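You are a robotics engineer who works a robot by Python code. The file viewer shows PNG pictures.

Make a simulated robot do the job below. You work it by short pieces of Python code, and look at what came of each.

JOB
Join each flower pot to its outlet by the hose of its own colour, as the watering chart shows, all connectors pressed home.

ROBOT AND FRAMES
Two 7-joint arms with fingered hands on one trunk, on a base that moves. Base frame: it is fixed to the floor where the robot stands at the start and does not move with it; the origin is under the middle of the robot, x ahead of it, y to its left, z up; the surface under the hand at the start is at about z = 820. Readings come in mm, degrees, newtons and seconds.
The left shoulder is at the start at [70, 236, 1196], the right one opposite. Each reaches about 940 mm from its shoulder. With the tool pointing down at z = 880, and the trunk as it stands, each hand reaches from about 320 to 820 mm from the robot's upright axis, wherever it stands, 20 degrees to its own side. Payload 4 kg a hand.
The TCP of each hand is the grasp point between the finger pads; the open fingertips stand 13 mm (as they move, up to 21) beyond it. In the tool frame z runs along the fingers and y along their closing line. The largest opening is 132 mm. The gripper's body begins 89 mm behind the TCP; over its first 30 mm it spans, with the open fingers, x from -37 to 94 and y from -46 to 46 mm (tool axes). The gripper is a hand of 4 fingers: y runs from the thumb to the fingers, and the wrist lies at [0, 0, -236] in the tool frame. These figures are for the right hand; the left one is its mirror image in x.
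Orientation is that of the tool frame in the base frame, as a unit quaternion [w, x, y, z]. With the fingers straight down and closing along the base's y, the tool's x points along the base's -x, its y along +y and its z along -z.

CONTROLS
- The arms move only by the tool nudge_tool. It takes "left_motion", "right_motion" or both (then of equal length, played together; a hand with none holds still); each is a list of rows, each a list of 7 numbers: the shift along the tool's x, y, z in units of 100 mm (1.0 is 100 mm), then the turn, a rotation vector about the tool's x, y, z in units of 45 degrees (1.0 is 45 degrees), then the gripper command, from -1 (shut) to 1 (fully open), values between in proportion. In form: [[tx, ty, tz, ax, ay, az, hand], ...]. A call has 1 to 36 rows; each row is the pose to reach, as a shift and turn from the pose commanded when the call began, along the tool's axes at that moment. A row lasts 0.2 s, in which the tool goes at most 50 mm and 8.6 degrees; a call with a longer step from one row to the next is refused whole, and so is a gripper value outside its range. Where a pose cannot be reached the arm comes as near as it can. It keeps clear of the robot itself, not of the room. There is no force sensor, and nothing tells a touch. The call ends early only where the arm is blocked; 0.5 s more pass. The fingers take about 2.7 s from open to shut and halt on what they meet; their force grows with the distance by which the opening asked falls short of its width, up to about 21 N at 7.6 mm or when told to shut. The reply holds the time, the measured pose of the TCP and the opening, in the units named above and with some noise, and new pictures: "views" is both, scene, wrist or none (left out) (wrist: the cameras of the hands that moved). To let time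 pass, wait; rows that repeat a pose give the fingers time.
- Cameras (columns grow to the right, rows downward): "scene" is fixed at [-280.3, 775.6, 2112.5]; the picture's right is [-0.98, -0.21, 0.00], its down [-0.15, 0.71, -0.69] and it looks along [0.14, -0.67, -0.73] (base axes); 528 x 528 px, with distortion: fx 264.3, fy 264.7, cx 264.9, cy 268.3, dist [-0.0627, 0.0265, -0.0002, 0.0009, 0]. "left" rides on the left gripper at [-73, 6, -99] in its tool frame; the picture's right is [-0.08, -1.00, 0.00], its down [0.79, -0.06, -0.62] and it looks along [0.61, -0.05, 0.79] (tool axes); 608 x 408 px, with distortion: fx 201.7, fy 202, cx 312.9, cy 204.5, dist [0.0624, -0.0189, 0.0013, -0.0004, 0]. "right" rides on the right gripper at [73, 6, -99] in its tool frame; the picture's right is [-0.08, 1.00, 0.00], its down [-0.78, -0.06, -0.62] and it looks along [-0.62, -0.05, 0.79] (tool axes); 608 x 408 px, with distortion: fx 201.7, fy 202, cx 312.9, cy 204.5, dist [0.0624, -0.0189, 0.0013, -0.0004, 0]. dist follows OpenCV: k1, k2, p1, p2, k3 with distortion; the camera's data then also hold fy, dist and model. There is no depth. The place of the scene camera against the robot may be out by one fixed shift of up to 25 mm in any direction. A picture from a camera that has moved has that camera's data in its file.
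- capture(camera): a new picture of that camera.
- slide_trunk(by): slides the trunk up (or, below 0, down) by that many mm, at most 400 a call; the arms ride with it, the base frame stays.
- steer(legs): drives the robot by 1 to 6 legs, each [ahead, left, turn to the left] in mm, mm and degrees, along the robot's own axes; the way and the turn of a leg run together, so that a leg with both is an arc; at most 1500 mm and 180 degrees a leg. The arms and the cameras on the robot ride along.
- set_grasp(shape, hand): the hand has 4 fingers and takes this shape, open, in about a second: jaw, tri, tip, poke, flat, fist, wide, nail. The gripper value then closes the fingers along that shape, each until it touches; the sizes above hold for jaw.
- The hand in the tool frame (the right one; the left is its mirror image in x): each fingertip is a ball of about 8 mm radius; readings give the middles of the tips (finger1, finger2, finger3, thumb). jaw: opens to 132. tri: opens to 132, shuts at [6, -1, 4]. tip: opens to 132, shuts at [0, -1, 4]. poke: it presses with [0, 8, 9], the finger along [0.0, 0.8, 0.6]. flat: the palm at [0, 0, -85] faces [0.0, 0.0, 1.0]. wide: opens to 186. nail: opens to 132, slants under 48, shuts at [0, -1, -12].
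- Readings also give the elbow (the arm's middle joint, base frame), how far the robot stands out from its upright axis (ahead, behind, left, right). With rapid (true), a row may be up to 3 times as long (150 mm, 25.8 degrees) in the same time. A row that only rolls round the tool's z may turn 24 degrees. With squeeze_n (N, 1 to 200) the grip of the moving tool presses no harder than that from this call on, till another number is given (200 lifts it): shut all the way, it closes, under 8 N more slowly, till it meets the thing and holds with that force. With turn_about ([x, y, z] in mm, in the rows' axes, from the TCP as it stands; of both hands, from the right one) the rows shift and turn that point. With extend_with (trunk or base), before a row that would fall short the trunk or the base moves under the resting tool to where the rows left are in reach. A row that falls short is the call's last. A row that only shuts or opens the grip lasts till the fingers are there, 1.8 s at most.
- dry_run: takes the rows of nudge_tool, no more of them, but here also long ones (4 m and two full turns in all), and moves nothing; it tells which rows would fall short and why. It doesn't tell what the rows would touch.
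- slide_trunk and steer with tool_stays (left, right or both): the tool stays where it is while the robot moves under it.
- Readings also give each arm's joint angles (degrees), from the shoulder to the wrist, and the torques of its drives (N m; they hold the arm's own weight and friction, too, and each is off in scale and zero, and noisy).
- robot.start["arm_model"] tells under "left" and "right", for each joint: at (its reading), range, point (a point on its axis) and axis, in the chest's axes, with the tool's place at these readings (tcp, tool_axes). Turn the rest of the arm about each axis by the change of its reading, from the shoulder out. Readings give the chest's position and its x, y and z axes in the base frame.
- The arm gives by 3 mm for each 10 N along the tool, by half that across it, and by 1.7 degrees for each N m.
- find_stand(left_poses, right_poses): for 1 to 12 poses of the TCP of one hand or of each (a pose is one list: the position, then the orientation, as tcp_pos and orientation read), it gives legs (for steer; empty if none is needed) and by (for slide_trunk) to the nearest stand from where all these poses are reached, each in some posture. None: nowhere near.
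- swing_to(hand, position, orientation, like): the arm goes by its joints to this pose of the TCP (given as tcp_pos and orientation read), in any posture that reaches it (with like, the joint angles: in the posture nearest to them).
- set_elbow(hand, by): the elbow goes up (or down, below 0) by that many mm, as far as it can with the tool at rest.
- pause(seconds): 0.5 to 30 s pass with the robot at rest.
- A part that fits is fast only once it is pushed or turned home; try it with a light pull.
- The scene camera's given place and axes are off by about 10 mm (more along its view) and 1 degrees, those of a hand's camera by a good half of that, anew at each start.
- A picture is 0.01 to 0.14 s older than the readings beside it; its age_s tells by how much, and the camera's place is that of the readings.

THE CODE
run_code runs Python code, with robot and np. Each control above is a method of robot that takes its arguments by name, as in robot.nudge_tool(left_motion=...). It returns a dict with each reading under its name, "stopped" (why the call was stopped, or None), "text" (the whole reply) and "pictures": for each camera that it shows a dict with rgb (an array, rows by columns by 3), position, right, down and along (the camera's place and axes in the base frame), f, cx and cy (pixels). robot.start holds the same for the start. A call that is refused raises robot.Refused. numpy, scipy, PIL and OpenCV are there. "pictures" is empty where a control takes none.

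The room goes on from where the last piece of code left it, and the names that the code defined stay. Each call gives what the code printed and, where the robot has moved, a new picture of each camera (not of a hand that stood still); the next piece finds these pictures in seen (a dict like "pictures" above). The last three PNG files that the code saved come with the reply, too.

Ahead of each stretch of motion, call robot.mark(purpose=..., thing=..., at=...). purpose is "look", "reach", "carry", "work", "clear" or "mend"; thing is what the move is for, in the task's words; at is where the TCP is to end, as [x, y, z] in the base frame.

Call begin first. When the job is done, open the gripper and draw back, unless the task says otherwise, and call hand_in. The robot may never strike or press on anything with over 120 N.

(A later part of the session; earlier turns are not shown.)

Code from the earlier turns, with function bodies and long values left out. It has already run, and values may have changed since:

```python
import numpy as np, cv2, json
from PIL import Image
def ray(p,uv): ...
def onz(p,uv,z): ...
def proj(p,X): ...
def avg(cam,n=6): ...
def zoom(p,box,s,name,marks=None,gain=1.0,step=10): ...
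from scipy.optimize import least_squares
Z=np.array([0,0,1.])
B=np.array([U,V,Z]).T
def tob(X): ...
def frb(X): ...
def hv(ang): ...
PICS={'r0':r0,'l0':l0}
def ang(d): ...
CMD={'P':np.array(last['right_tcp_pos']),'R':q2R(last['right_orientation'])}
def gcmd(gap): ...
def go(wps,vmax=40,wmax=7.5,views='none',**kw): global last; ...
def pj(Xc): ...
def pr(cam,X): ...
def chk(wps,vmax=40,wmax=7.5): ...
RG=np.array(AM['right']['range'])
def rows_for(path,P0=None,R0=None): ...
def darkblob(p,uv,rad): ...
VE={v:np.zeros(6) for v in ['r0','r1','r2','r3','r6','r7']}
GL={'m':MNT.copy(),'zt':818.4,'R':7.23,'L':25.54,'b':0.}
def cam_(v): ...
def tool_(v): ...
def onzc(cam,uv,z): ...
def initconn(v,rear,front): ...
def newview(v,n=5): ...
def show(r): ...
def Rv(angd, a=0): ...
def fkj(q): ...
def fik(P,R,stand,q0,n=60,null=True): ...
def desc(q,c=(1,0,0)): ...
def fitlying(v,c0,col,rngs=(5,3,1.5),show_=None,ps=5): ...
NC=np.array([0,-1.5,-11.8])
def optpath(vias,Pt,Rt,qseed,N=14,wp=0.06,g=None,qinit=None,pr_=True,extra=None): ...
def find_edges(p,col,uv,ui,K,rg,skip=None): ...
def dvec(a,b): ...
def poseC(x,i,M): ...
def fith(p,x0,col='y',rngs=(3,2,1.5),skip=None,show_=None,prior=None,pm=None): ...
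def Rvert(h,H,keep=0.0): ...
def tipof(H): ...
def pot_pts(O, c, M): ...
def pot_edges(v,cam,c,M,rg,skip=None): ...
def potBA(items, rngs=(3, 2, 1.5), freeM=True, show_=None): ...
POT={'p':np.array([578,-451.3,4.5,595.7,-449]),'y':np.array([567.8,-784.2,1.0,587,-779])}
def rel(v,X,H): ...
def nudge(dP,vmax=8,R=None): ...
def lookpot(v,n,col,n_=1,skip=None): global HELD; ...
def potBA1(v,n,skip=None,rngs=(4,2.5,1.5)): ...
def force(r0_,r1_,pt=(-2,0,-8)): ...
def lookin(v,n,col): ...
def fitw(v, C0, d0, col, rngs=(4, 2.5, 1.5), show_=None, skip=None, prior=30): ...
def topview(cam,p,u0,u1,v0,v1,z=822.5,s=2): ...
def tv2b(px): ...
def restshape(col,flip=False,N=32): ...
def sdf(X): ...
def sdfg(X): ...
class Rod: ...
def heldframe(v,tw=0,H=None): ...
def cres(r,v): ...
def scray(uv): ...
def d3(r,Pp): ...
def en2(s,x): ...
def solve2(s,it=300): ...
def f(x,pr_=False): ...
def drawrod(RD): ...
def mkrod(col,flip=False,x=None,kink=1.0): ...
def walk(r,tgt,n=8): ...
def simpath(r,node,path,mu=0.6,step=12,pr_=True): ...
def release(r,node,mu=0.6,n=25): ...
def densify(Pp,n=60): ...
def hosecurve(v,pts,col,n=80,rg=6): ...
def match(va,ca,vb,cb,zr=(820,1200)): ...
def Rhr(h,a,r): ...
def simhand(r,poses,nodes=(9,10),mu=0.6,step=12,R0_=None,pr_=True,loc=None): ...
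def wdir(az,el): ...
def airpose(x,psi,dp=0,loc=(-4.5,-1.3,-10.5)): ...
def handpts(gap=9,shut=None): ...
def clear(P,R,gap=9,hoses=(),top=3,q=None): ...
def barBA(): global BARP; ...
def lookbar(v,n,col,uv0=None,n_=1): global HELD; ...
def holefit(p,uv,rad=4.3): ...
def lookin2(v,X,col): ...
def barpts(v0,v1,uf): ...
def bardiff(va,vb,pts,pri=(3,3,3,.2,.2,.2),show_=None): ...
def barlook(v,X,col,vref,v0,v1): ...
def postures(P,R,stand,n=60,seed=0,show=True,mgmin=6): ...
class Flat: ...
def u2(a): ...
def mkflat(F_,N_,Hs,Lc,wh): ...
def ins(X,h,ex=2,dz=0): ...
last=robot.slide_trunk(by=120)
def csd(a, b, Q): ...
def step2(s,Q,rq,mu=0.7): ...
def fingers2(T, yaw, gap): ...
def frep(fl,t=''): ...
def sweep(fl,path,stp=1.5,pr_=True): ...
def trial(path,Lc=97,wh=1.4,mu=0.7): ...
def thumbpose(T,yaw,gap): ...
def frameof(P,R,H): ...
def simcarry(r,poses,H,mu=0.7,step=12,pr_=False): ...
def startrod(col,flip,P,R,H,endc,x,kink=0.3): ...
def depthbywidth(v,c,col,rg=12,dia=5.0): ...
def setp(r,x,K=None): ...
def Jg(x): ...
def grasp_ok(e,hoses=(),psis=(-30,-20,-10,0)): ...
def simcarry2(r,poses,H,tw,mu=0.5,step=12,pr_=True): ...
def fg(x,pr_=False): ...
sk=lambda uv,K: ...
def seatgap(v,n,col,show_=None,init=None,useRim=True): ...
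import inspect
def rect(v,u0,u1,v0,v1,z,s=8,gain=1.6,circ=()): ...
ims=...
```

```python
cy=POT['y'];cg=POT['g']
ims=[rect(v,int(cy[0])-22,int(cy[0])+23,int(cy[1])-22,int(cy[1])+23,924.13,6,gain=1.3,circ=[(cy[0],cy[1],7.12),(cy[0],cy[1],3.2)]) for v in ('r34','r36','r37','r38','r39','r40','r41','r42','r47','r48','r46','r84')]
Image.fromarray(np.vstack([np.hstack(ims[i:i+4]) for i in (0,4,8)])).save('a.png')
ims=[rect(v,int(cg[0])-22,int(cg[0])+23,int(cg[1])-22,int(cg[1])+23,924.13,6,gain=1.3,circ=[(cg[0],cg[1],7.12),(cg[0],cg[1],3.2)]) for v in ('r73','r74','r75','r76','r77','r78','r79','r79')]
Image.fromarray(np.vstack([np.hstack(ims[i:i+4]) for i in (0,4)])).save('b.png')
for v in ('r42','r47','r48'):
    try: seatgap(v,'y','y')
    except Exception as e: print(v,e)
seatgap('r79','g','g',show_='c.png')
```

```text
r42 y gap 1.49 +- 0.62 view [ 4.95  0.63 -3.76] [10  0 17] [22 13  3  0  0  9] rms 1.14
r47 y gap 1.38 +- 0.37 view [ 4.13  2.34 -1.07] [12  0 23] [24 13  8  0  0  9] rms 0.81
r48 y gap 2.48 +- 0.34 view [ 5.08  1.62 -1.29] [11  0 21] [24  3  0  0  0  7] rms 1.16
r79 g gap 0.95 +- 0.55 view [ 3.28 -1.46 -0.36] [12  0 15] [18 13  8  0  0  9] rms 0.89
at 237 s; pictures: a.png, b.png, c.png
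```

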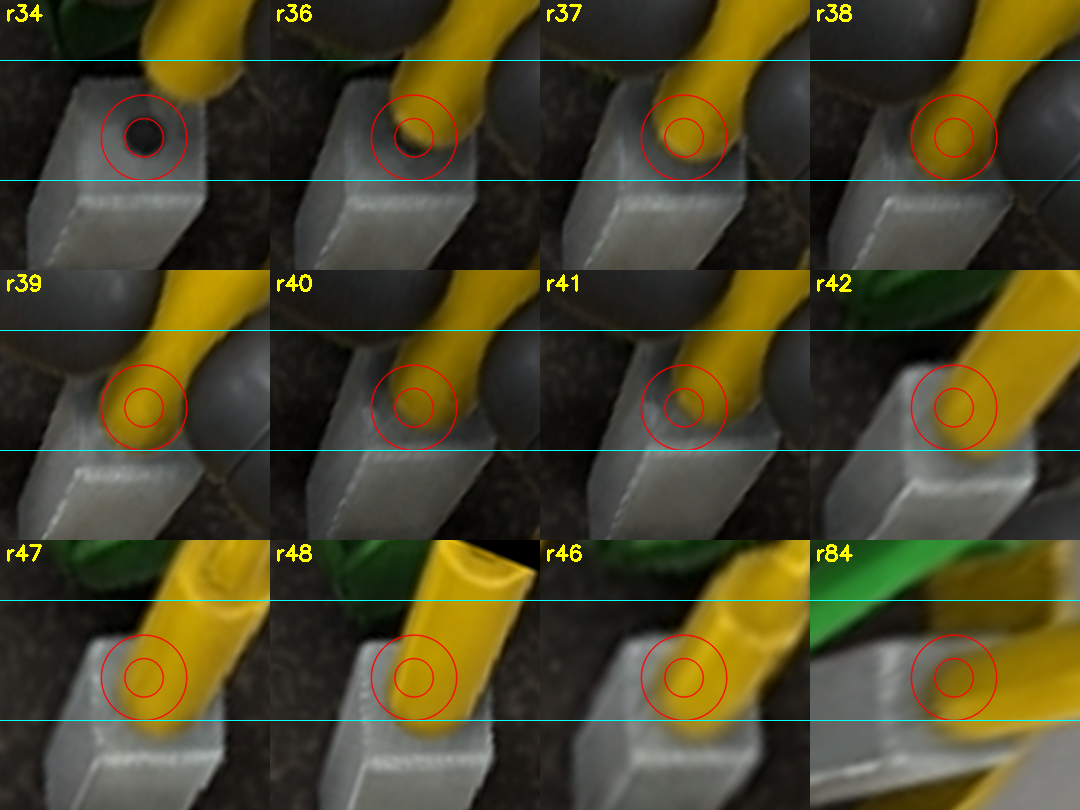

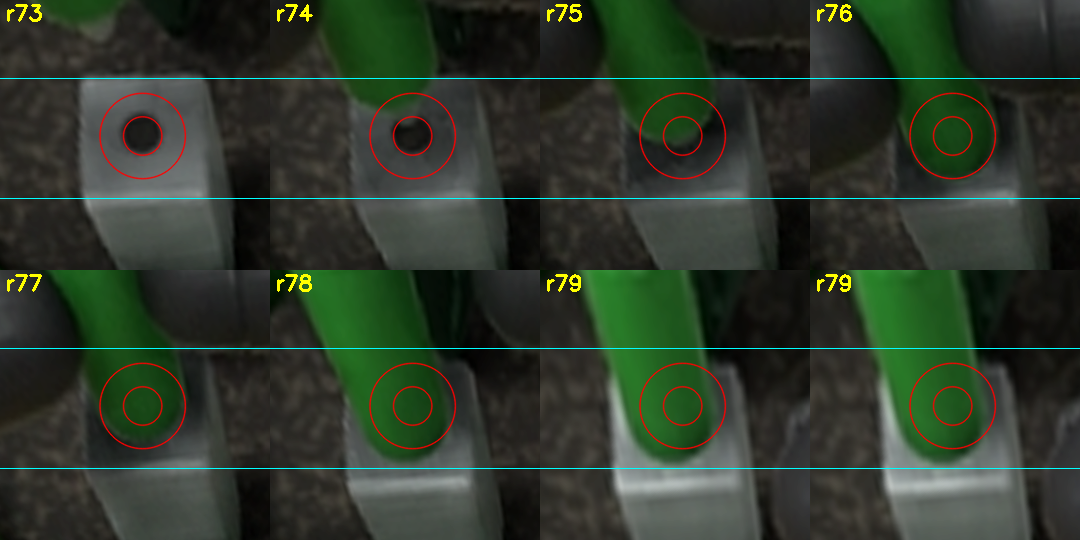

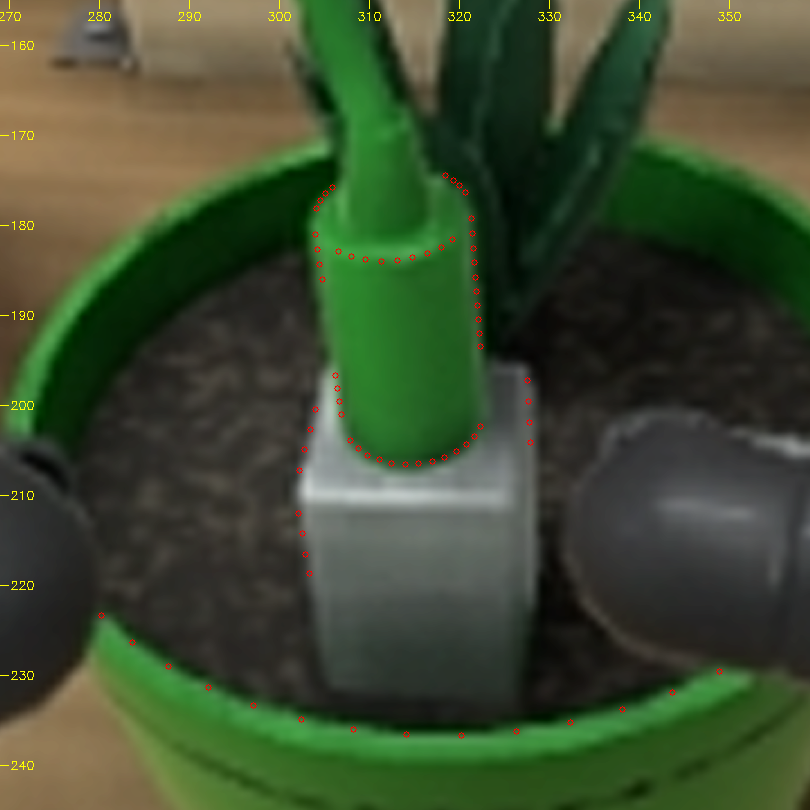

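```python
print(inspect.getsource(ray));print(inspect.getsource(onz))
l_=PICS['l92']
for nm,a,b in (('p2',(434.5,39),(445.5,26.5)),('p1',(442,53),(454,42.5))):
    A_,B_=onz(l_,a,827.2),onz(l_,b,827.2);print(nm,tob((A_+B_)/2),ang(B_-A_),np.linalg.norm(B_-A_))
tr=[(431,43),(422,54),(410,65),(396,76),(383,88),(375,100),(374.5,109),(381,114),(391,109),(400,99),(409,85),(418,71),(428,61),(438,55.5)]
PH=np.array([tob(onz(l_,q,822.5)) for q in tr]);print(PH.round());print('len',np.linalg.norm(np.diff(densify(PH),axis=0),axis=1).sum())
s_=avg('scene',8);PICS['s92']=s_
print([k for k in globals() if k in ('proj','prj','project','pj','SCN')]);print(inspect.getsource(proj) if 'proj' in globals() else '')
zoom(s_,(115,210,175,260),16,'a.png',gain=1.4,step=5)
```

```text
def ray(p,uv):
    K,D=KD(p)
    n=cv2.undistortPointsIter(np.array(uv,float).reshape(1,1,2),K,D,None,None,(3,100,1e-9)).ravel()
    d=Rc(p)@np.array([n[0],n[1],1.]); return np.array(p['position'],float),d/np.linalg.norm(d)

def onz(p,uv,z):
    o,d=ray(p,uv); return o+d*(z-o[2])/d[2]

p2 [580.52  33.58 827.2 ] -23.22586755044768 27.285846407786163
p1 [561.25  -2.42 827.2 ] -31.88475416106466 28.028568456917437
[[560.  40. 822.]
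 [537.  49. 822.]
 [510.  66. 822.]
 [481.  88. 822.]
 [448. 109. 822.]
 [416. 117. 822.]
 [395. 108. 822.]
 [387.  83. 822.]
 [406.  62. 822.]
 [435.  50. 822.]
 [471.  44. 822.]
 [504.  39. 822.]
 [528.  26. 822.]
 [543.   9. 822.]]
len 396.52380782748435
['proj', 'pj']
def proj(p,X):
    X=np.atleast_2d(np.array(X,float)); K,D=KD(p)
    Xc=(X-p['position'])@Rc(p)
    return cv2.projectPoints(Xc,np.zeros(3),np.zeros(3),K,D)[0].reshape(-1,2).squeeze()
at 237 s; pictures: a.png
```

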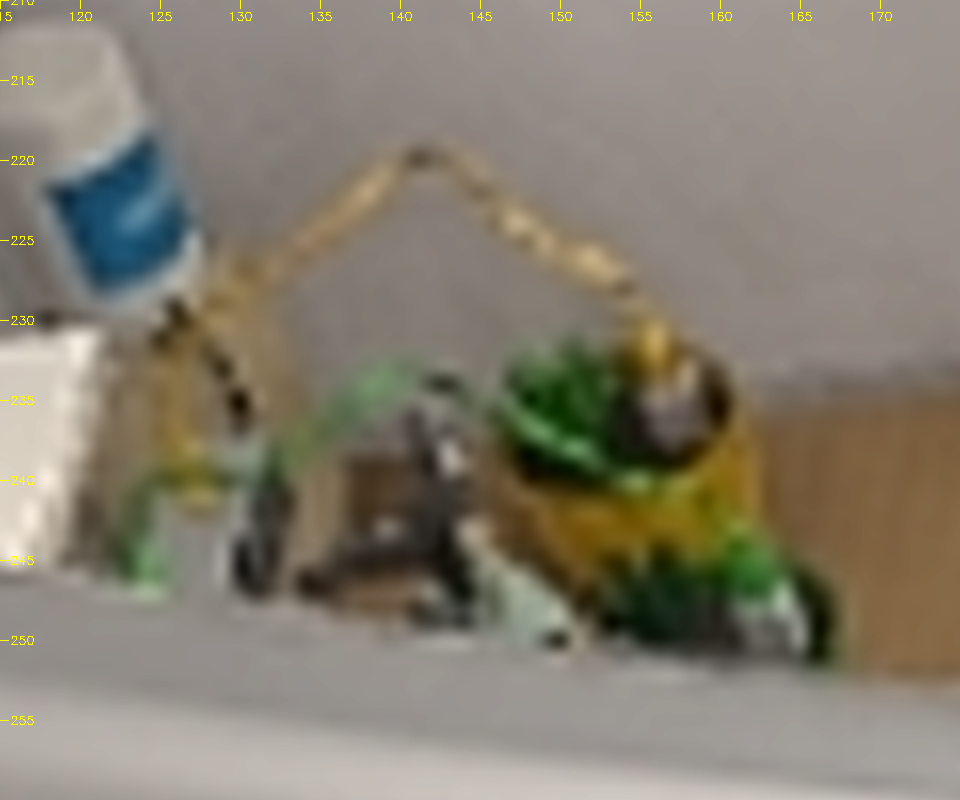

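```python
from scipy.interpolate import CubicSpline
s_=PICS['s92']
kn=np.array([[510.4,-626.7,937],[567.1,-782.9,937],[741.5,-690.8,973],[742,-616,973]]);obs=np.array([[162,245.3],[155.8,231.3],[127.5,240],[124.3,246.5]])
print(obs-proj(s_,kn@B.T));off2=(obs-proj(s_,kn@B.T)).mean(0)
def fitarch(A_,B_,init,traces,L=402):
    t=np.linspace(0,1,len(init)+2);tt=np.linspace(0,1,200)
    def cur(x): return CubicSpline(t,np.vstack([A_,x.reshape(-1,3),B_]),bc_type=((1,[0,0,L]),(1,[0,0,-L])))(tt)
    def f(x):
        C=cur(x);ds=np.linalg.norm(np.diff(C,axis=0),axis=1);r=[(ds*199-L)/L*3,np.diff(C,2,axis=0).ravel()*2]
        for fn,pts,w in traces:
            q,okk=fn(C@B.T);q=q[okk];a,b=q[:-1],q[1:];ab=b-a;pts=np.array(pts,float)
            s=np.clip(((pts[:,None]-a)*ab).sum(2)/((ab**2).sum(1)+1e-9),0,1);r.append(np.linalg.norm(pts[:,None]-(a+s[...,None]*ab),axis=2).min(1)*w)
        return np.concatenate(r)
    s=least_squares(f,np.array(init,float).ravel());print('cost',s.cost);return cur(s.x)
def viewfn(v):
    c=cam_(v)
    def fn(X):
        Xc=(X-c[0])@c[1];okk=(Xc[:,2]>8)&(np.abs(Xc[:,0])<2.0*Xc[:,2])&(np.abs(Xc[:,1])<1.6*Xc[:,2]);Xc[~okk]=[0,0,1];return pj(Xc),okk
    return fn
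scn=lambda X:(proj(s_,X)+off2,np.ones(len(X),bool))
tg=[(123.3,243),(124.5,240),(128,239.5),(132,239),(135,236.5),(138.5,233.7),(142.5,233.8),(146.5,235.8),(150,238.3),(154,240),(158,240.6),(160.5,242)]
garch=fitarch([510.4,-626.7,959],[742,-616,994],[(520,-615,1015),(545,-595,1062),(585,-572,1095),(640,-560,1095),(690,-570,1062),(725,-595,1035)],
   [(scn,tg,3),(viewfn('r91'),[(316,130),(316,105),(308,82),(290,60),(268,32),(252,5)],0.5),(viewfn('r89'),[(306,170),(305,140),(295,115),(260,92),(200,65),(130,32)],0.2)])
print(garch[::12].round())
ty=[(126.3,236),(126.5,231.5),(129,228.5),(133,225.7),(137,222.5),(141.5,219.8),(145,221.8),(148,224.2),(152,226.3),(154.5,228.5)]
yel=fitarch([567.1,-782.9,959],[741.5,-690.8,995],[(565,-775,1015),(575,-750,1065),(600,-715,1105),(650,-695,1115),(700,-685,1085),(730,-688,1045)],
   [(scn,ty,3),(viewfn('r91'),[(388,120),(397,98),(410,68),(432,35),(462,3)],0.5),(viewfn('r89'),[(412,140),(430,110),(460,70),(495,35),(530,5)],0.5),(viewfn('r84'),[(556,127),(568,105),(573,70),(585,30),(597,3),(405,38),(415,20),(430,2)],0.3),(viewfn('r85'),[(400,185),(425,150),(470,115),(530,85),(600,55)],0.3)])
print(yel[::12].round())
```

```text
[[ 6.24 -0.01]
 [ 6.25 -0.84]
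 [ 7.2   0.21]
 [ 6.07 -0.58]]
cost 15.197831170907593
[[ 510. -627.  959.]
 [ 518. -622.  980.]
 [ 533. -611.  997.]
 [ 543. -595. 1014.]
 [ 548. -581. 1033.]
 [ 555. -574. 1055.]
 [ 569. -574. 1077.]
 [ 587. -574. 1092.]
 [ 607. -568. 1093.]
 [ 627. -560. 1085.]
 [ 648. -558. 1076.]
 [ 668. -565. 1069.]
 [ 686. -578. 1062.]
 [ 700. -593. 1053.]
 [ 713. -606. 1040.]
 [ 728. -614. 1026.]
 [ 740. -616. 1007.]]
cost 27.724457108191885
[[ 567. -783.  959.]
 [ 567. -776.  981.]
 [ 570. -762. 1001.]
 [ 578. -751. 1020.]
 [ 589. -744. 1041.]
 [ 595. -737. 1062.]
 [ 594. -726. 1084.]
 [ 593. -710. 1102.]
 [ 601. -690. 1111.]
 [ 617. -672. 1112.]
 [ 637. -663. 1105.]
 [ 658. -664. 1093.]
 [ 678. -671. 1079.]
 [ 695. -680. 1066.]
 [ 711. -687. 1051.]
 [ 728. -691. 1032.]
 [ 739. -691. 1009.]]
at 237 s; pictures: none, as the robot has not moved
```

```python
def crop(v,box=(200,150,440,290),s=2.2,g=1.4):
    im=cv2.resize(PICS[v]['rgb'][box[1]:box[3],box[0]:box[2]],None,fx=s,fy=s,interpolation=cv2.INTER_CUBIC);im=np.clip(im*g,0,255).astype(np.uint8).copy();cv2.putText(im,v+' '+str(tob(tool_(v)[0]).round()),(5,20),0,0.6,(255,255,0),2);return im
Image.fromarray(np.vstack([np.hstack([crop(v) for v in vs]) for vs in (('r23','r24'),('r25','r26'),('r27','r28'))])).save('a.png')
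Image.fromarray(np.vstack([np.hstack([crop(v) for v in vs]) for vs in (('r63','r64'),('r65','r66'),('r67','r68'))])).save('b.png')
print(NC,GL['zt'])
for v in ('r23','r28','r29','r30','r32','r33','r68','r69','r70','r71','r72','r73','r80'):
    P,R=tool_(v);print(v,tob(P).round(),'z az %.0f el %.0f'%(ang(R[:,2]),np.degrees(np.arcsin(R[2,2]))),'x az %.0f el %.0f'%(ang(R[:,0]),np.degrees(np.arcsin(R[2,0]))),'y',tob(R[:,1]).round(2))
```

```text
[  0.   -1.5 -11.8] 820.1012180783348
r23 [ 613. -109.  853.] z az -120 el -90 x az -153 el 0 y [-0.46  0.89 -0.  ]
r28 [ 614. -109.  817.] z az 38 el -89 x az -153 el -1 y [-0.45  0.89  0.  ]
r29 [ 583. -123.  865.] z az 25 el -89 x az -153 el -1 y [-0.45  0.89 -0.  ]
r30 [ 535. -290. 1008.] z az 59 el -35 x az 142 el 10 y [0.46 0.37 0.8 ]
r32 [ 435. -661. 1067.] z az -45 el -0 x az 21 el 90 y [-0.71 -0.71  0.  ]
r33 [ 572. -774.  973.] z az -38 el 4 x az 172 el 85 y [-0.61 -0.79 -0.04]
r68 [ 466. -259.  817.] z az -85 el -90 x az 123 el -0 y [ 0.84  0.55 -0.  ]
r69 [ 465. -261.  825.] z az -42 el -90 x az 123 el -0 y [0.84 0.55 0.  ]
r70 [ 474. -315.  925.] z az 3 el -43 x az 92 el 1 y [0.68 0.01 0.74]
r71 [ 516. -631.  976.] z az -25 el 3 x az 160 el 87 y [-0.43 -0.9  -0.  ]
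r72 [ 421. -562. 1064.] z az 10 el 2 x az -152 el 88 y [ 0.17 -0.99 -0.01]
r73 [ 521. -624.  970.] z az 12 el 3 x az -146 el 87 y [ 0.2  -0.98 -0.02]
r80 [ 454. -506.  853.] z az -37 el -50 x az -18 el 39 y [-0.43 -0.89  0.17]
at 237 s; pictures: a.png, b.png
```

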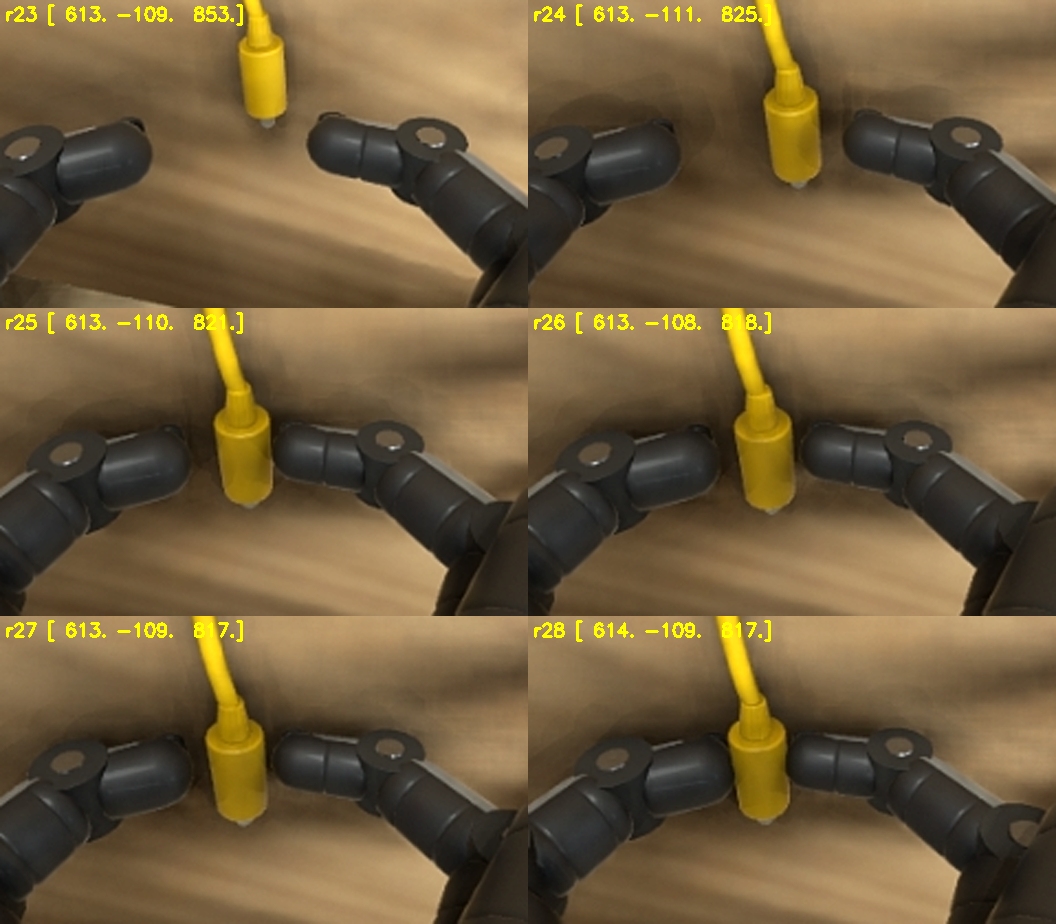

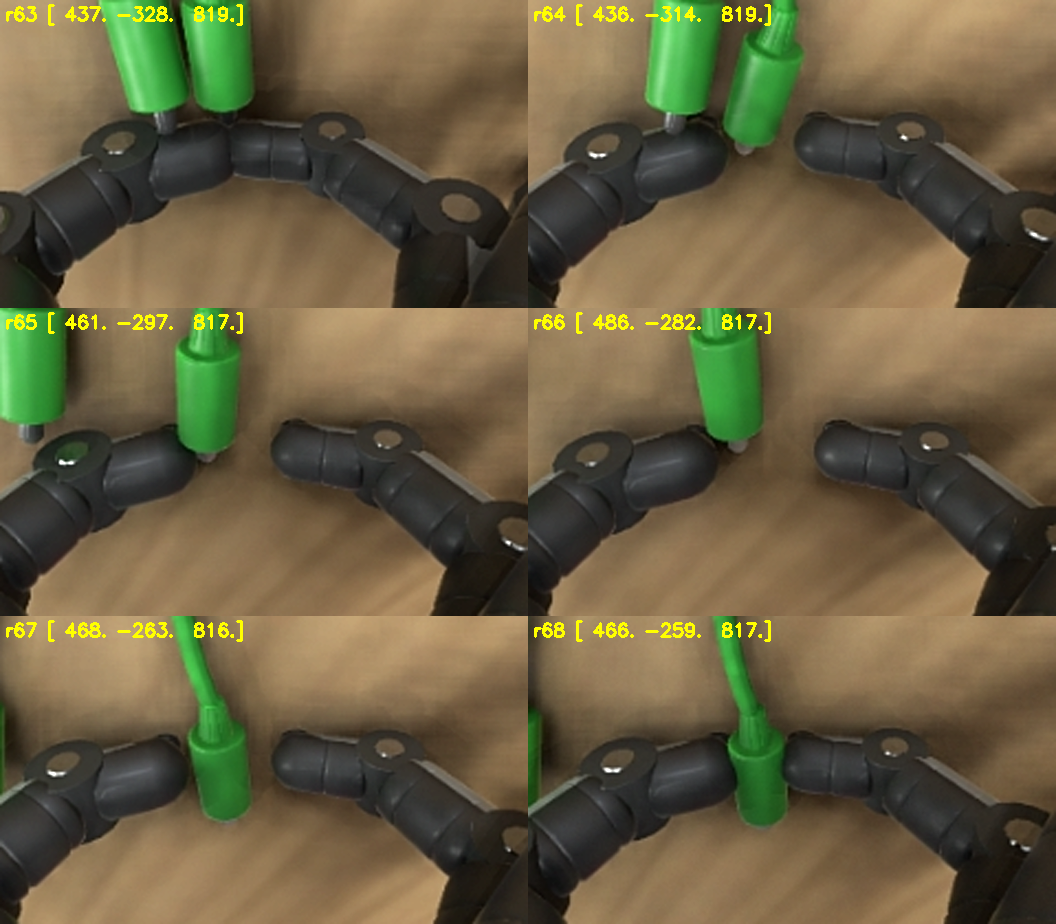

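```python
stn=(np.array(last['chest position']),last['robot x, y, heading'][2])
p2=np.array([580.7,36,-24]);p1=np.array([561.5,1,-32])
Rg=Rv(-25);mid=frb([*(p1[:2]+p2[:2])/2,0])
Ph=mid+hv(65)*59+hv(-25)*3;Ph[2]=880
print(tob(Ph))
qs=postures(Ph,Rg,stn,n=80,mgmin=3)
for q in qs: print(desc(q),clear(Ph,Rg,100,(),3,q))
print(RG)
```

```text
[598.75  70.7  880.  ]
    [  77.  -18. -126.   28.  -62.   21.   91.] elbow [ 402. -112. 1301.] 5
    [ 67. -19. -62.   7. -68. -36.  48.] elbow [ 391. -106. 1283.] 4
    [ 52. -13. -28.  30. -60. -74.  32.] elbow [ 380. -156. 1206.] 10
    [ 37. -20. -24.  48.  27. -89. -51.] elbow [ 311. -131. 1151.] 3
    [ 36. -17. -22.  52.  -2. -91. -26.] elbow [ 315. -149. 1143.] 6
[  77.  -18. -126.   28.  -62.   21.   91.] tcp [598.  70. 879.] z az -162 el -90 pin az -25 el -0 elbow [ 402. -113. 1300.] j5 [ 573.   82. 1188.] j6 [ 598.   70. 1115.] [('shelf', 5, [0, 0, -999]), ('bins', 9, [-23, 103, -12]), ('bench', 64, [0, 56, -12])]
[ 67. -19. -62.   7. -68. -36.  48.] tcp [598.  70. 879.] z az -162 el -90 pin az -25 el -0 elbow [ 391. -106. 1282.] j5 [ 616.   28. 1179.] j6 [ 598.   70. 1115.] [('shelf', -18, [0, 0, -999]), ('bins', 9, [-23, 103, -12]), ('bench', 64, [0, 56, -12])]
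[ 52. -13. -28.  30. -60. -74.  32.] tcp [598.  70. 879.] z az -162 el -90 pin az -25 el -0 elbow [ 380. -157. 1206.] j5 [ 607.   -5. 1137.] j6 [ 598.   70. 1115.] [('bins', 9, [-23, 103, -12]), ('shelf', 25, [0, 0, -999]), ('bench', 64, [0, 56, -12])]
[ 37. -20. -24.  48.  27. -89. -51.] tcp [598.  70. 879.] z az -162 el -90 pin az -25 el -0 elbow [ 310. -132. 1150.] j5 [ 522.   51. 1116.] j6 [ 598.   70. 1115.] [('bins', 9, [-23, 103, -12]), ('shelf', 52, [0, 0, -236]), ('bench', 64, [0, 56, -12])]
[ 36. -17. -22.  52.  -2. -91. -26.] tcp [598.  70. 879.] z az -162 el -90 pin az -25 el -0 elbow [ 314. -149. 1142.] j5 [ 538.   20. 1114.] j6 [ 598.   70. 1115.] [('bins', 9, [-23, 103, -12]), ('shelf', 52, [0, 0, -236]), ('bench', 64, [0, 56, -12])]
[[ -66.  170.]
 [ -23.  147.]
 [-147.  147.]
 [   2.  144.]
 [ -84.   84.]
 [-115.  115.]
 [-172.  172.]]
at 237 s; pictures: none, as the robot has not moved
```

```python
def optfrom(P0,R0,g0,q0,*a,**k):
    global last
    sl,sc=last,dict(CMD);last=dict(last);last['right_joint angles']=list(q0);CMD.update(P=P0,R=R0,g=g0)
    try: return optpath(*a,**k)
    finally: last=sl;CMD.update(sc)
R0=CMD['R'];g30=gcmd(30)
w1=[(frb([684,-562,1004]),R0,g30),(frb([678,-530,1018]),R0,g30),(frb([670,-480,1022]),R0,g30),(frb([660,-435,1024]),R0,g30)]
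q=np.array(last['right_joint angles'])
for P,R,g in w1:
    q,e,mg,_=fik(P,R,stn,q,null=False);print(tob(P).round(),q.round(),clear(P,R,30,[garch],4,q))
dy=-17;Rg=Rv(dy)
thumb=frb([*p2[:2],0])-hv(p2[2]+90)*19.5-hv(p2[2])*4.5
Ph=thumb+hv(dy+90)*59;Ph[2]=868;print(tob(Ph))
w2,Q=optfrom(w1[-1][0],R0,g30,q,[(615,-320,1020),(565,-170,995),(555,-30,940)],Ph,Rg,[36,-15,-22,52,-2,-88,-26],N=18,wp=0.06,g=gcmd(100))
for (P,R,g),q in zip(w2,Q): print(tob(P).round(),clear(P,R,(g+1)*66,[garch],3,q))
chk(w1+w2);
```

```text
[ 684. -562. 1004.] [ 0. -1. 32. 89.  8.  2. 90.] [('pplant', 29, [-20, -24, -105]), ('psock', 30, [-42, 0, -140]), ('hose0', 32, [23, 46, -80]), ('gplant', 33, [-23, 79, -41])]
[ 678. -530. 1018.] [-1. -5. 29. 94. 10. -0. 87.] [('hose0', 32, [23, 62, -61]), ('pplant', 34, [-20, -24, -105]), ('psock', 35, [-42, 0, -140]), ('gplant', 48, [-23, 103, -12])]
[ 670. -480. 1022.] [ -2. -10.  26.  98.  14.   1.  82.] [('hose0', 34, [23, 103, -12]), ('pplant', 47, [-20, 0, -105]), ('psock', 49, [-42, 0, -140]), ('ppot', 58, [-42, 0, -140])]
[ 660. -435. 1024.] [ -4. -15.  22. 101.  16.   2.  78.] [('hose0', 53, [23, 103, -12]), ('pplant', 55, [-23, 62, -61]), ('psock', 66, [-23, 46, -80]), ('bins', 68, [0, -58, -45])]
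[585.91  76.44 868.  ]
[-13.   1.  12. 104.  15.  -4.  81.] tcp [ 656. -420. 1023.] z az -17 el -1 pin az -114 el -78 elbow [  75. -315. 1047.] j5 [ 356. -326. 1025.] j6 [ 431. -349. 1028.] y [-0.3 -0.9  0.2]
[-19.  11.   6. 109.  14.  -9.  81.] tcp [ 643. -387. 1021.] z az -8 el -5 pin az -111 el -69 elbow [  53. -381. 1060.] j5 [ 332. -349. 1036.] j6 [ 410. -356. 1042.] y [-0.1 -0.9  0.4]
[-22.  19.   3. 114.  12. -15.  79.] tcp [ 630. -359. 1020.] z az -1 el -9 pin az -107 el -60 elbow [  45. -425. 1077.] j5 [ 319. -362. 1052.] j6 [ 397. -356. 1059.] y [ 0.1 -0.9  0.5]
[-24.  24.   1. 118.   9. -20.  76.] tcp [ 619. -332. 1019.] z az 5 el -14 pin az -104 el -52 elbow [  46. -453. 1089.] j5 [ 314. -367. 1069.] j6 [ 391. -351. 1076.] y [ 0.2 -0.8  0.6]
[-24.  27.  -1. 121.   5. -26.  72.] tcp [ 609. -303. 1016.] z az 9 el -19 pin az -100 el -44 elbow [  51. -466. 1095.] j5 [ 314. -364. 1084.] j6 [ 387. -338. 1091.] y [ 0.3 -0.7  0.6]
[-23.  27.  -3. 123.  -0. -32.  67.] tcp [ 598. -270. 1011.] z az 13 el -23 pin az -96 el -37 elbow [  59. -469. 1095.] j5 [ 316. -354. 1096.] j6 [ 386. -319. 1104.] y [ 0.4 -0.6  0.7]
[-21.  27.  -4. 125.  -5. -39.  62.] tcp [ 586. -237. 1005.] z az 17 el -28 pin az -92 el -31 elbow [  68. -463. 1090.] j5 [ 321. -340. 1106.] j6 [ 386. -297. 1116.] y [ 0.5 -0.4  0.7]
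[-18.  25.  -6. 126. -11. -45.  57.] tcp [ 575. -203. 1000.] z az 20 el -32 pin az -87 el -24 elbow [  79. -449. 1081.] j5 [ 328. -321. 1115.] j6 [ 388. -271. 1127.] y [ 0.6 -0.3  0.7]
[-14.  22.  -9. 126. -16. -52.  52.] tcp [ 567. -170.  993.] z az 23 el -37 pin az -81 el -18 elbow [  94. -429. 1071.] j5 [ 339. -299. 1121.] j6 [ 393. -244. 1135.] y [ 0.7 -0.1  0.7]
[-10.  18. -11. 124. -22. -59.  47.] tcp [ 562. -139.  982.] z az 25 el -42 pin az -76 el -12 elbow [ 112. -404. 1060.] j5 [ 354. -275. 1124.] j6 [ 402. -214. 1139.] y [0.7 0.  0.7]
[ -5.  14. -13. 120. -27. -65.  42.] tcp [ 559. -108.  970.] z az 27 el -47 pin az -70 el -7 elbow [ 133. -375. 1053.] j5 [ 373. -247. 1125.] j6 [ 415. -183. 1142.] y [0.7 0.2 0.7]
[ -1.  10. -15. 116. -32. -71.  37.] tcp [556. -77. 957.] z az 29 el -52 pin az -64 el -2 elbow [ 155. -344. 1048.] j5 [ 394. -216. 1125.] j6 [ 430. -148. 1144.] y [0.7 0.3 0.6]
[  4.   6. -17. 110. -36. -77.  33.] tcp [555. -47. 945.] z az 31 el -57 pin az -57 el 2 elbow [ 178. -312. 1048.] j5 [ 416. -181. 1125.] j6 [ 446. -111. 1144.] y [0.7 0.5 0.5]
[  9.   1. -19. 102. -40. -82.  28.] tcp [558. -19. 931.] z az 31 el -63 pin az -49 el 5 elbow [ 204. -280. 1054.] j5 [ 442. -146. 1124.] j6 [ 467.  -74. 1141.] y [0.6 0.6 0.4]
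[ 15.  -3. -20.  92. -43. -85.  23.] tcp [566.   7. 914.] z az 31 el -69 pin az -41 el 7 elbow [ 234. -250. 1066.] j5 [ 473. -111. 1120.] j6 [ 494.  -37. 1135.] y [0.6 0.7 0.3]
[ 23.  -6. -20.  79. -44. -87.  18.] tcp [578.  32. 897.] z az 31 el -76 pin az -33 el 7 elbow [ 270. -220. 1086.] j5 [ 509.  -74. 1116.] j6 [ 527.    2. 1126.] y [0.5 0.8 0.2]
[ 32. -10. -21.  62. -45. -86.  13.] tcp [589.  55. 880.] z az 30 el -82 pin az -25 el 4 elbow [ 309. -191. 1118.] j5 [ 546.  -38. 1112.] j6 [ 562.   39. 1114.] y [0.4 0.9 0.1]
[ 42. -14. -21.  42. -45. -84.   7.] tcp [585.  76. 867.] z az -162 el -90 pin az -17 el -0 elbow [ 343. -158. 1162.] j5 [ 572.   -1. 1111.] j6 [ 585.   76. 1103.] err 0.0
[ 657. -419. 1024.] [('hose0', 44, [23, 103, -12]), ('bins', 63, [0, -48, -20]), ('pplant', 67, [-23, 62, -61])]
[ 644. -387. 1022.] [('bins', 66, [0, -50, -20]), ('hose0', 71, [-23, 103, -12]), ('pplant', 79, [-23, 71, -51])]
[ 631. -359. 1021.] [('bins', 78, [0, -52, -20]), ('hose0', 92, [-23, 103, -12]), ('pplant', 92, [-23, 79, -41])]
[ 620. -332. 1020.] [('bins', 88, [0, -32, -13]), ('shelf', 97, [23, 103, -12]), ('pplant', 107, [-23, 87, -32])]
[ 609. -303. 1017.] [('shelf', 94, [23, 103, -12]), ('bins', 98, [0, -34, -13]), ('pplant', 125, [-23, 95, -22])]
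[ 598. -270. 1011.] [('shelf', 96, [23, 103, -12]), ('bins', 109, [0, -36, -13]), ('pplant', 147, [-23, 95, -22])]
[ 587. -237. 1006.] [('shelf', 99, [23, 103, -12]), ('bins', 113, [0, 35, -12]), ('bench', 142, [0, -60, -20])]
[ 576. -203. 1000.] [('shelf', 105, [23, 103, -12]), ('bins', 116, [0, 37, -12]), ('bench', 135, [0, -62, -20])]
[ 567. -170.  994.] [('shelf', 113, [23, 103, -12]), ('bins', 117, [0, 39, -12]), ('bench', 129, [0, -64, -20])]
[ 562. -139.  982.] [('bins', 111, [-23, 103, -12]), ('bench', 119, [0, -66, -20]), ('shelf', 128, [23, 95, -22])]
[ 559. -108.  970.] [('bins', 98, [-23, 103, -12]), ('bench', 109, [0, -68, -20]), ('shelf', 144, [23, 87, -32])]
[557. -77. 958.] [('bins', 84, [-23, 103, -12]), ('bench', 101, [0, -70, -20]), ('shelf', 145, [-20, 24, -145])]
[556. -46. 945.] [('bins', 68, [-23, 103, -12]), ('bench', 94, [0, -72, -20]), ('shelf', 142, [-20, 24, -145])]
[558. -19. 931.] [('bins', 51, [-23, 103, -12]), ('bench', 86, [0, -74, -20]), ('shelf', 125, [0, 0, -236])]
[566.   7. 915.] [('bins', 34, [-23, 103, -12]), ('bench', 78, [0, -76, -20]), ('shelf', 104, [0, 0, -236])]
[578.  32. 897.] [('bins', 26, [-23, 103, -12]), ('bench', 69, [0, -78, -20]), ('shelf', 82, [0, 0, -999])]
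[589.  55. 880.] [('bins', 22, [-23, 103, -12]), ('bench', 58, [0, -58, -13]), ('shelf', 68, [0, 0, -999])]
30 rows: every row is in reach
at 237 s; pictures: scene
```

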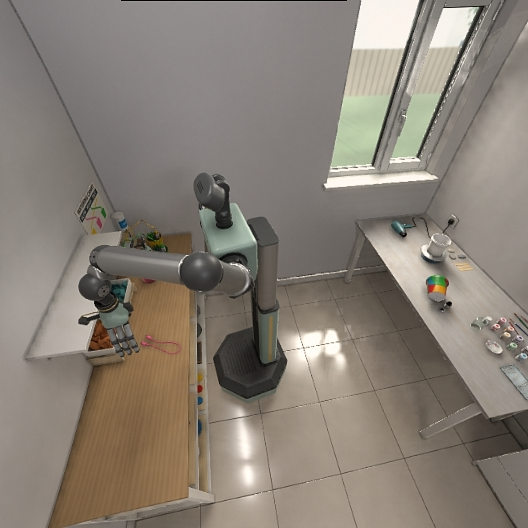

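```python
robot.mark(purpose='reach',thing='pink hose connector',at=[float(x) for x in Ph-Z*50])
go(w1+w2,vmax=38)
print(last['right_fingertips']);print(desc(np.array(last['right_joint angles'])))
p=newview('r92',4);zoom(p,(0,0,608,408),1.8,'a.png',gain=1.3,step=40)
```

```text
stop None t 244.1 tcp [589.2  76.3 868.6] gap 99.2 q [43.4, -13.7, -22.0, 40.8, -51.4, -82.6, 13.5] tau [20.0, -5.04, 1.0, 7.18, -0.27, 0.06, -0.06] elb [ 352. -161. 1167.] chest z 1391.6
  err [ 3.24 -0.11  0.6 ] [ 0.22 -0.08 -0.09]
[[23.0, 102.2, -11.3], [0.2, 57.9, 6.2], [-23.1, 102.2, -11.9], [-0.2, -60.0, 4.6]]
[ 43. -14. -22.  41. -51. -83.  14.] tcp [587.  74. 870.] z az 72 el -90 pin az -17 el 0 elbow [ 353. -160. 1169.] j5 [ 582.   -4. 1116.] j6 [ 587.   73. 1106.]
at 244 s; pictures: scene, right, a.png
```

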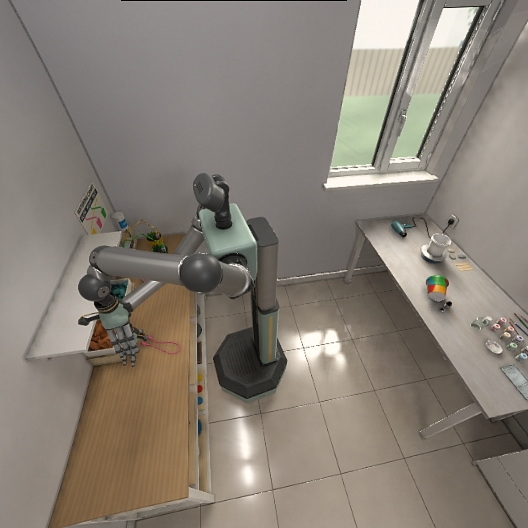

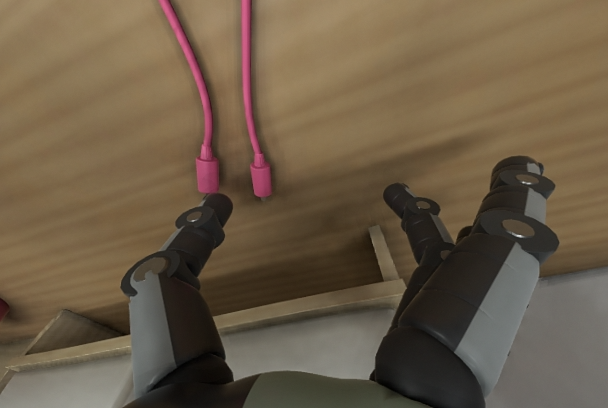

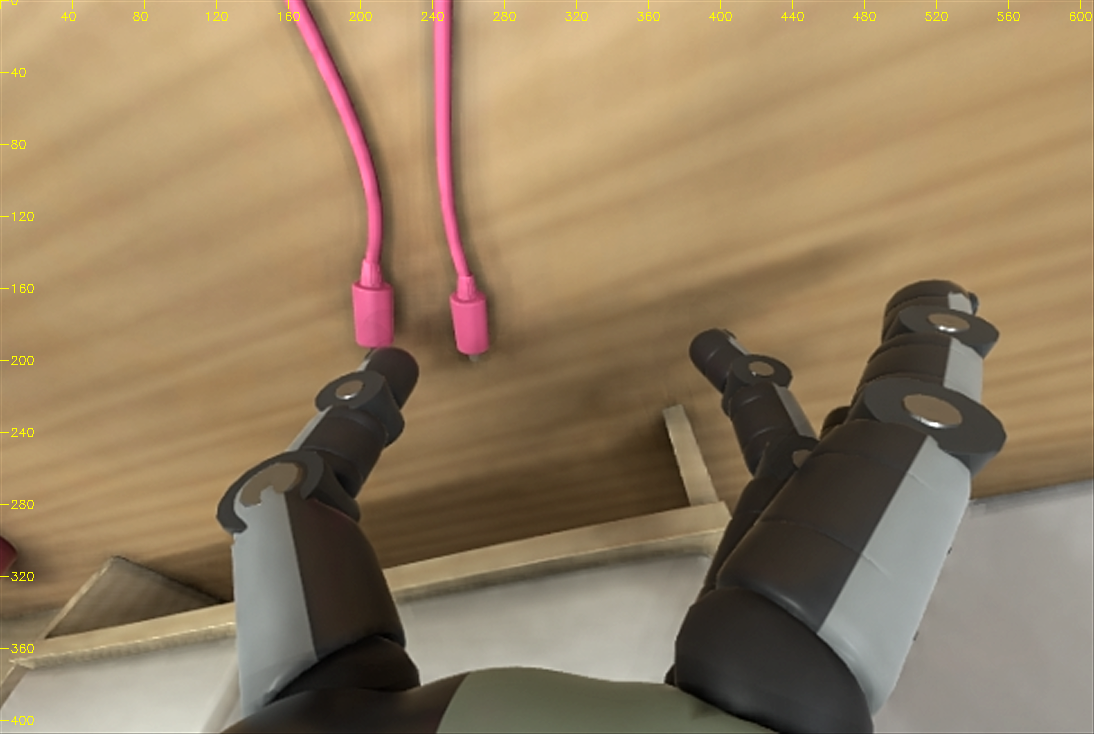

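```python
c2=fitlying('r92',initconn('r92',(260,166),(262,195)),'p',show_='a.png');c1=fitlying('r92',initconn('r92',(207,160),(208,191)),'p',show_='b.png');print(c2,c1)
P_,R_=tool_('r92');print(tob(P_),tob(P_-CMD['P']),'thumb',tob(P_+R_@np.array([0,-60,4.6])))
print('rack foot',tob(onzc(cam_('r92'),(374,227),822)))
cc2,cc1=c2[0],c1[0];dd=frb([*(cc1[:2]-cc2[:2]),0]);print('p1 rel p2: along',dd@hv(cc2[2]),'left',dd@hv(cc2[2]+90))
```

```text
(array([580.15,  37.58, -26.28,  -2.48,   0.12]), 39, 0.14) (array([560.51,   2.39, -31.55,  14.25,  -0.  ]), 39, 0.18)
[588.6   74.65 869.17] [ 2.7  -1.79  1.17] thumb [571.    17.3  864.35]
rack foot [673.71 112.05 822.  ]
p1 rel p2: along -2.03191843819552 left -40.244448350177535
at 244 s; pictures: a.png, b.png
```

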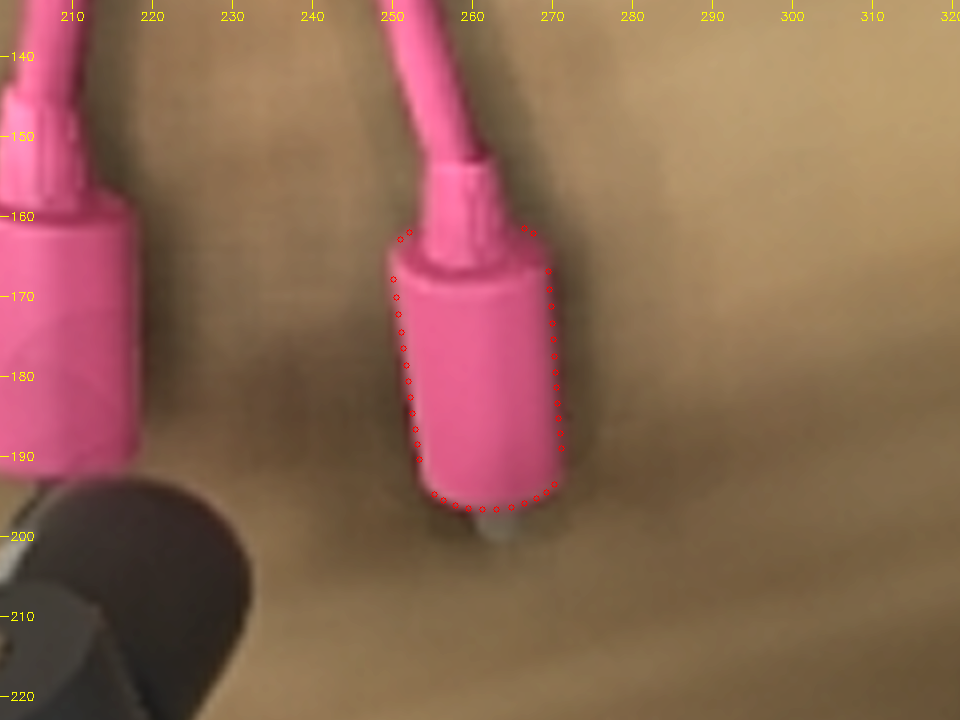

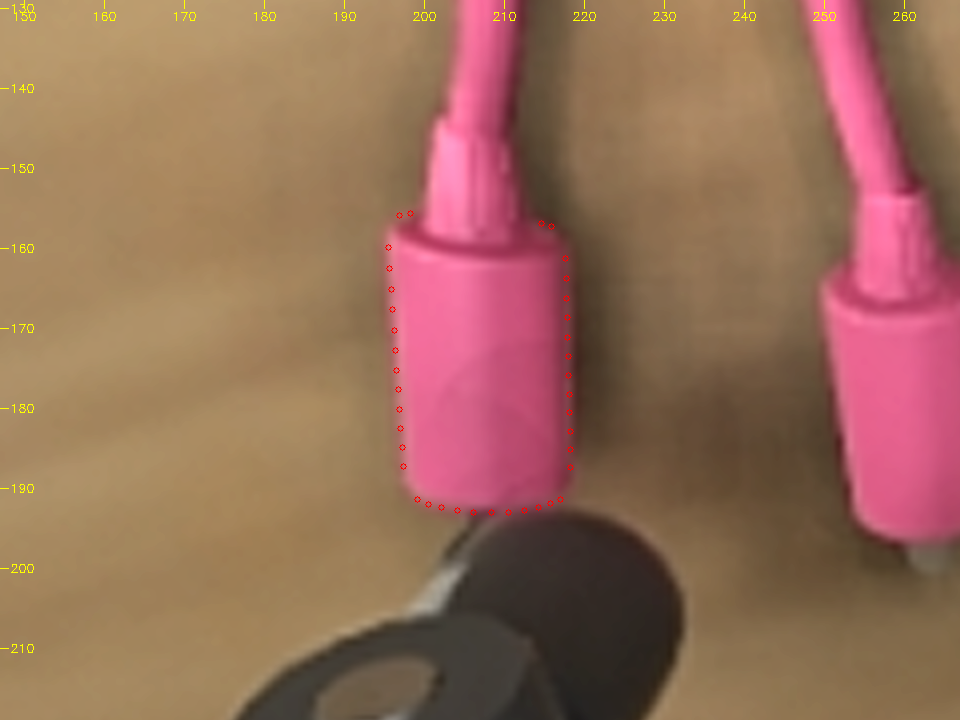

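```python
e_=P_-CMD['P'];g100=gcmd(100)
Pd=P_+hv(-26.3)*-5+hv(63.7)*2.7-0.5*e_;Pd[2]=836.0
Ps=Pd+hv(72)*28
Pc=Ps-hv(73)*44;Pc[2]=836
wA=[(Pd+Z*14,Rg,g100),(Pd+Z*4,Rg,g100),(Pd,Rg,g100),(Pd+hv(72)*9,Rg,g100),(Pd+hv(72)*19,Rg,g100),(Ps,Rg,g100),(Ps,Rg,g100)]
wB=[(Ps+(Pc-Ps)*f,Rg,gcmd(100-74*min(1,f+0.06))) for f in np.linspace(0,1,9)[1:]]
print([tob(x[0]).round().tolist() for x in wA+wB]);print(clear(Ps,Rg,100,(),3))
r=robot.dry_run(right_motion=rows_for(wA+wB));print(r['text'][:200])
if 'every row is in reach' in r['text']:
    last=robot.nudge_tool(right_motion=rows_for(wA+wB),views='none');CMD['P'],CMD['R'],CMD['g']=wB[-1];show(last);print(last['right_fingertips'])
    p=newview('r93',4);zoom(p,(150,60,470,290),3.3,'a.png',gain=1.4,step=20)
```

```text
[[584.0, 80.0, 850.0], [584.0, 80.0, 840.0], [584.0, 80.0, 836.0], [587.0, 89.0, 836.0], [590.0, 98.0, 836.0], [593.0, 107.0, 836.0], [593.0, 107.0, 836.0], [591.0, 102.0, 836.0], [589.0, 96.0, 836.0], [588.0, 91.0, 836.0], [586.0, 86.0, 836.0], [585.0, 81.0, 836.0], [583.0, 75.0, 836.0], [581.0, 70.0, 836.0], [580.0, 65.0, 836.0]]
[('bench', 20, [0, 56, -12]), ('bins', 27, [-23, 103, -12]), ('shelf', 96, [0, 0, -236])]
right hand would fall short: row 6, 7 (row 6: the arm would meet the robot's body; short by 3.0 mm and 0.0 degrees; another posture of the arm reaches the last pose; with extend_with the robot looks f
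at 244 s; pictures: scene
```

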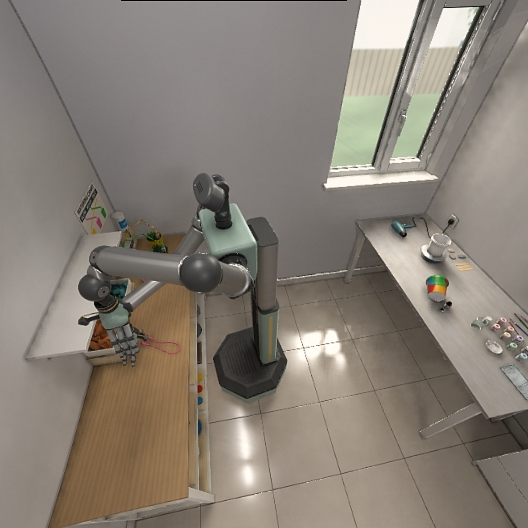

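```python
Ps=Pd+hv(72)*17
Pc=Pd+hv(72)*28-hv(73)*44;Pc[2]=836
wA=[(Pd+Z*14,Rg,g100),(Pd+Z*4,Rg,g100),(Pd,Rg,g100),(Pd+hv(72)*6,Rg,gcmd(91)),(Pd+hv(72)*12,Rg,gcmd(82)),(Ps,Rg,gcmd(76)),(Ps,Rg,gcmd(73))]
wB=[(Ps+(Pc-Ps)*f,Rg,gcmd(73-47*f)) for f in np.linspace(0,1,7)[1:]]
r=robot.dry_run(right_motion=rows_for(wA+wB));print(r['text'][:200])
if 'every row is in reach' in r['text']:
    last=robot.nudge_tool(right_motion=rows_for(wA+wB),views='none');CMD['P'],CMD['R'],CMD['g']=wB[-1];show(last);print(last['right_fingertips'])
    p=newview('r93',4);zoom(p,(150,60,470,290),3.3,'a.png',gain=1.4,step=20)
```

```text
every row is in reach
right fingertips at the last pose, as now bent (base frame): [[475.0, 389.0, 848.0], [503.0, 348.0, 830.0], [521.0, 394.0, 849.0], [515.0, 231.0, 832.0]]
stop None t 248.1 tcp [582.4  66.2 834.6] gap 31.4 q [42.5, -11.8, -27.0, 38.8, -50.1, -76.7, 14.2] tau [20.38, -5.53, 2.14, 6.96, -0.25, 0.02, -0.1] elb [ 349. -171. 1162.] chest z 1392.1
[[23.1, 103.1, -12.2], [-0.1, 21.9, -10.6], [-23.6, 98.6, -8.6], [0.0, -25.3, -13.2]]
at 248 s; pictures: scene, right, a.png
```

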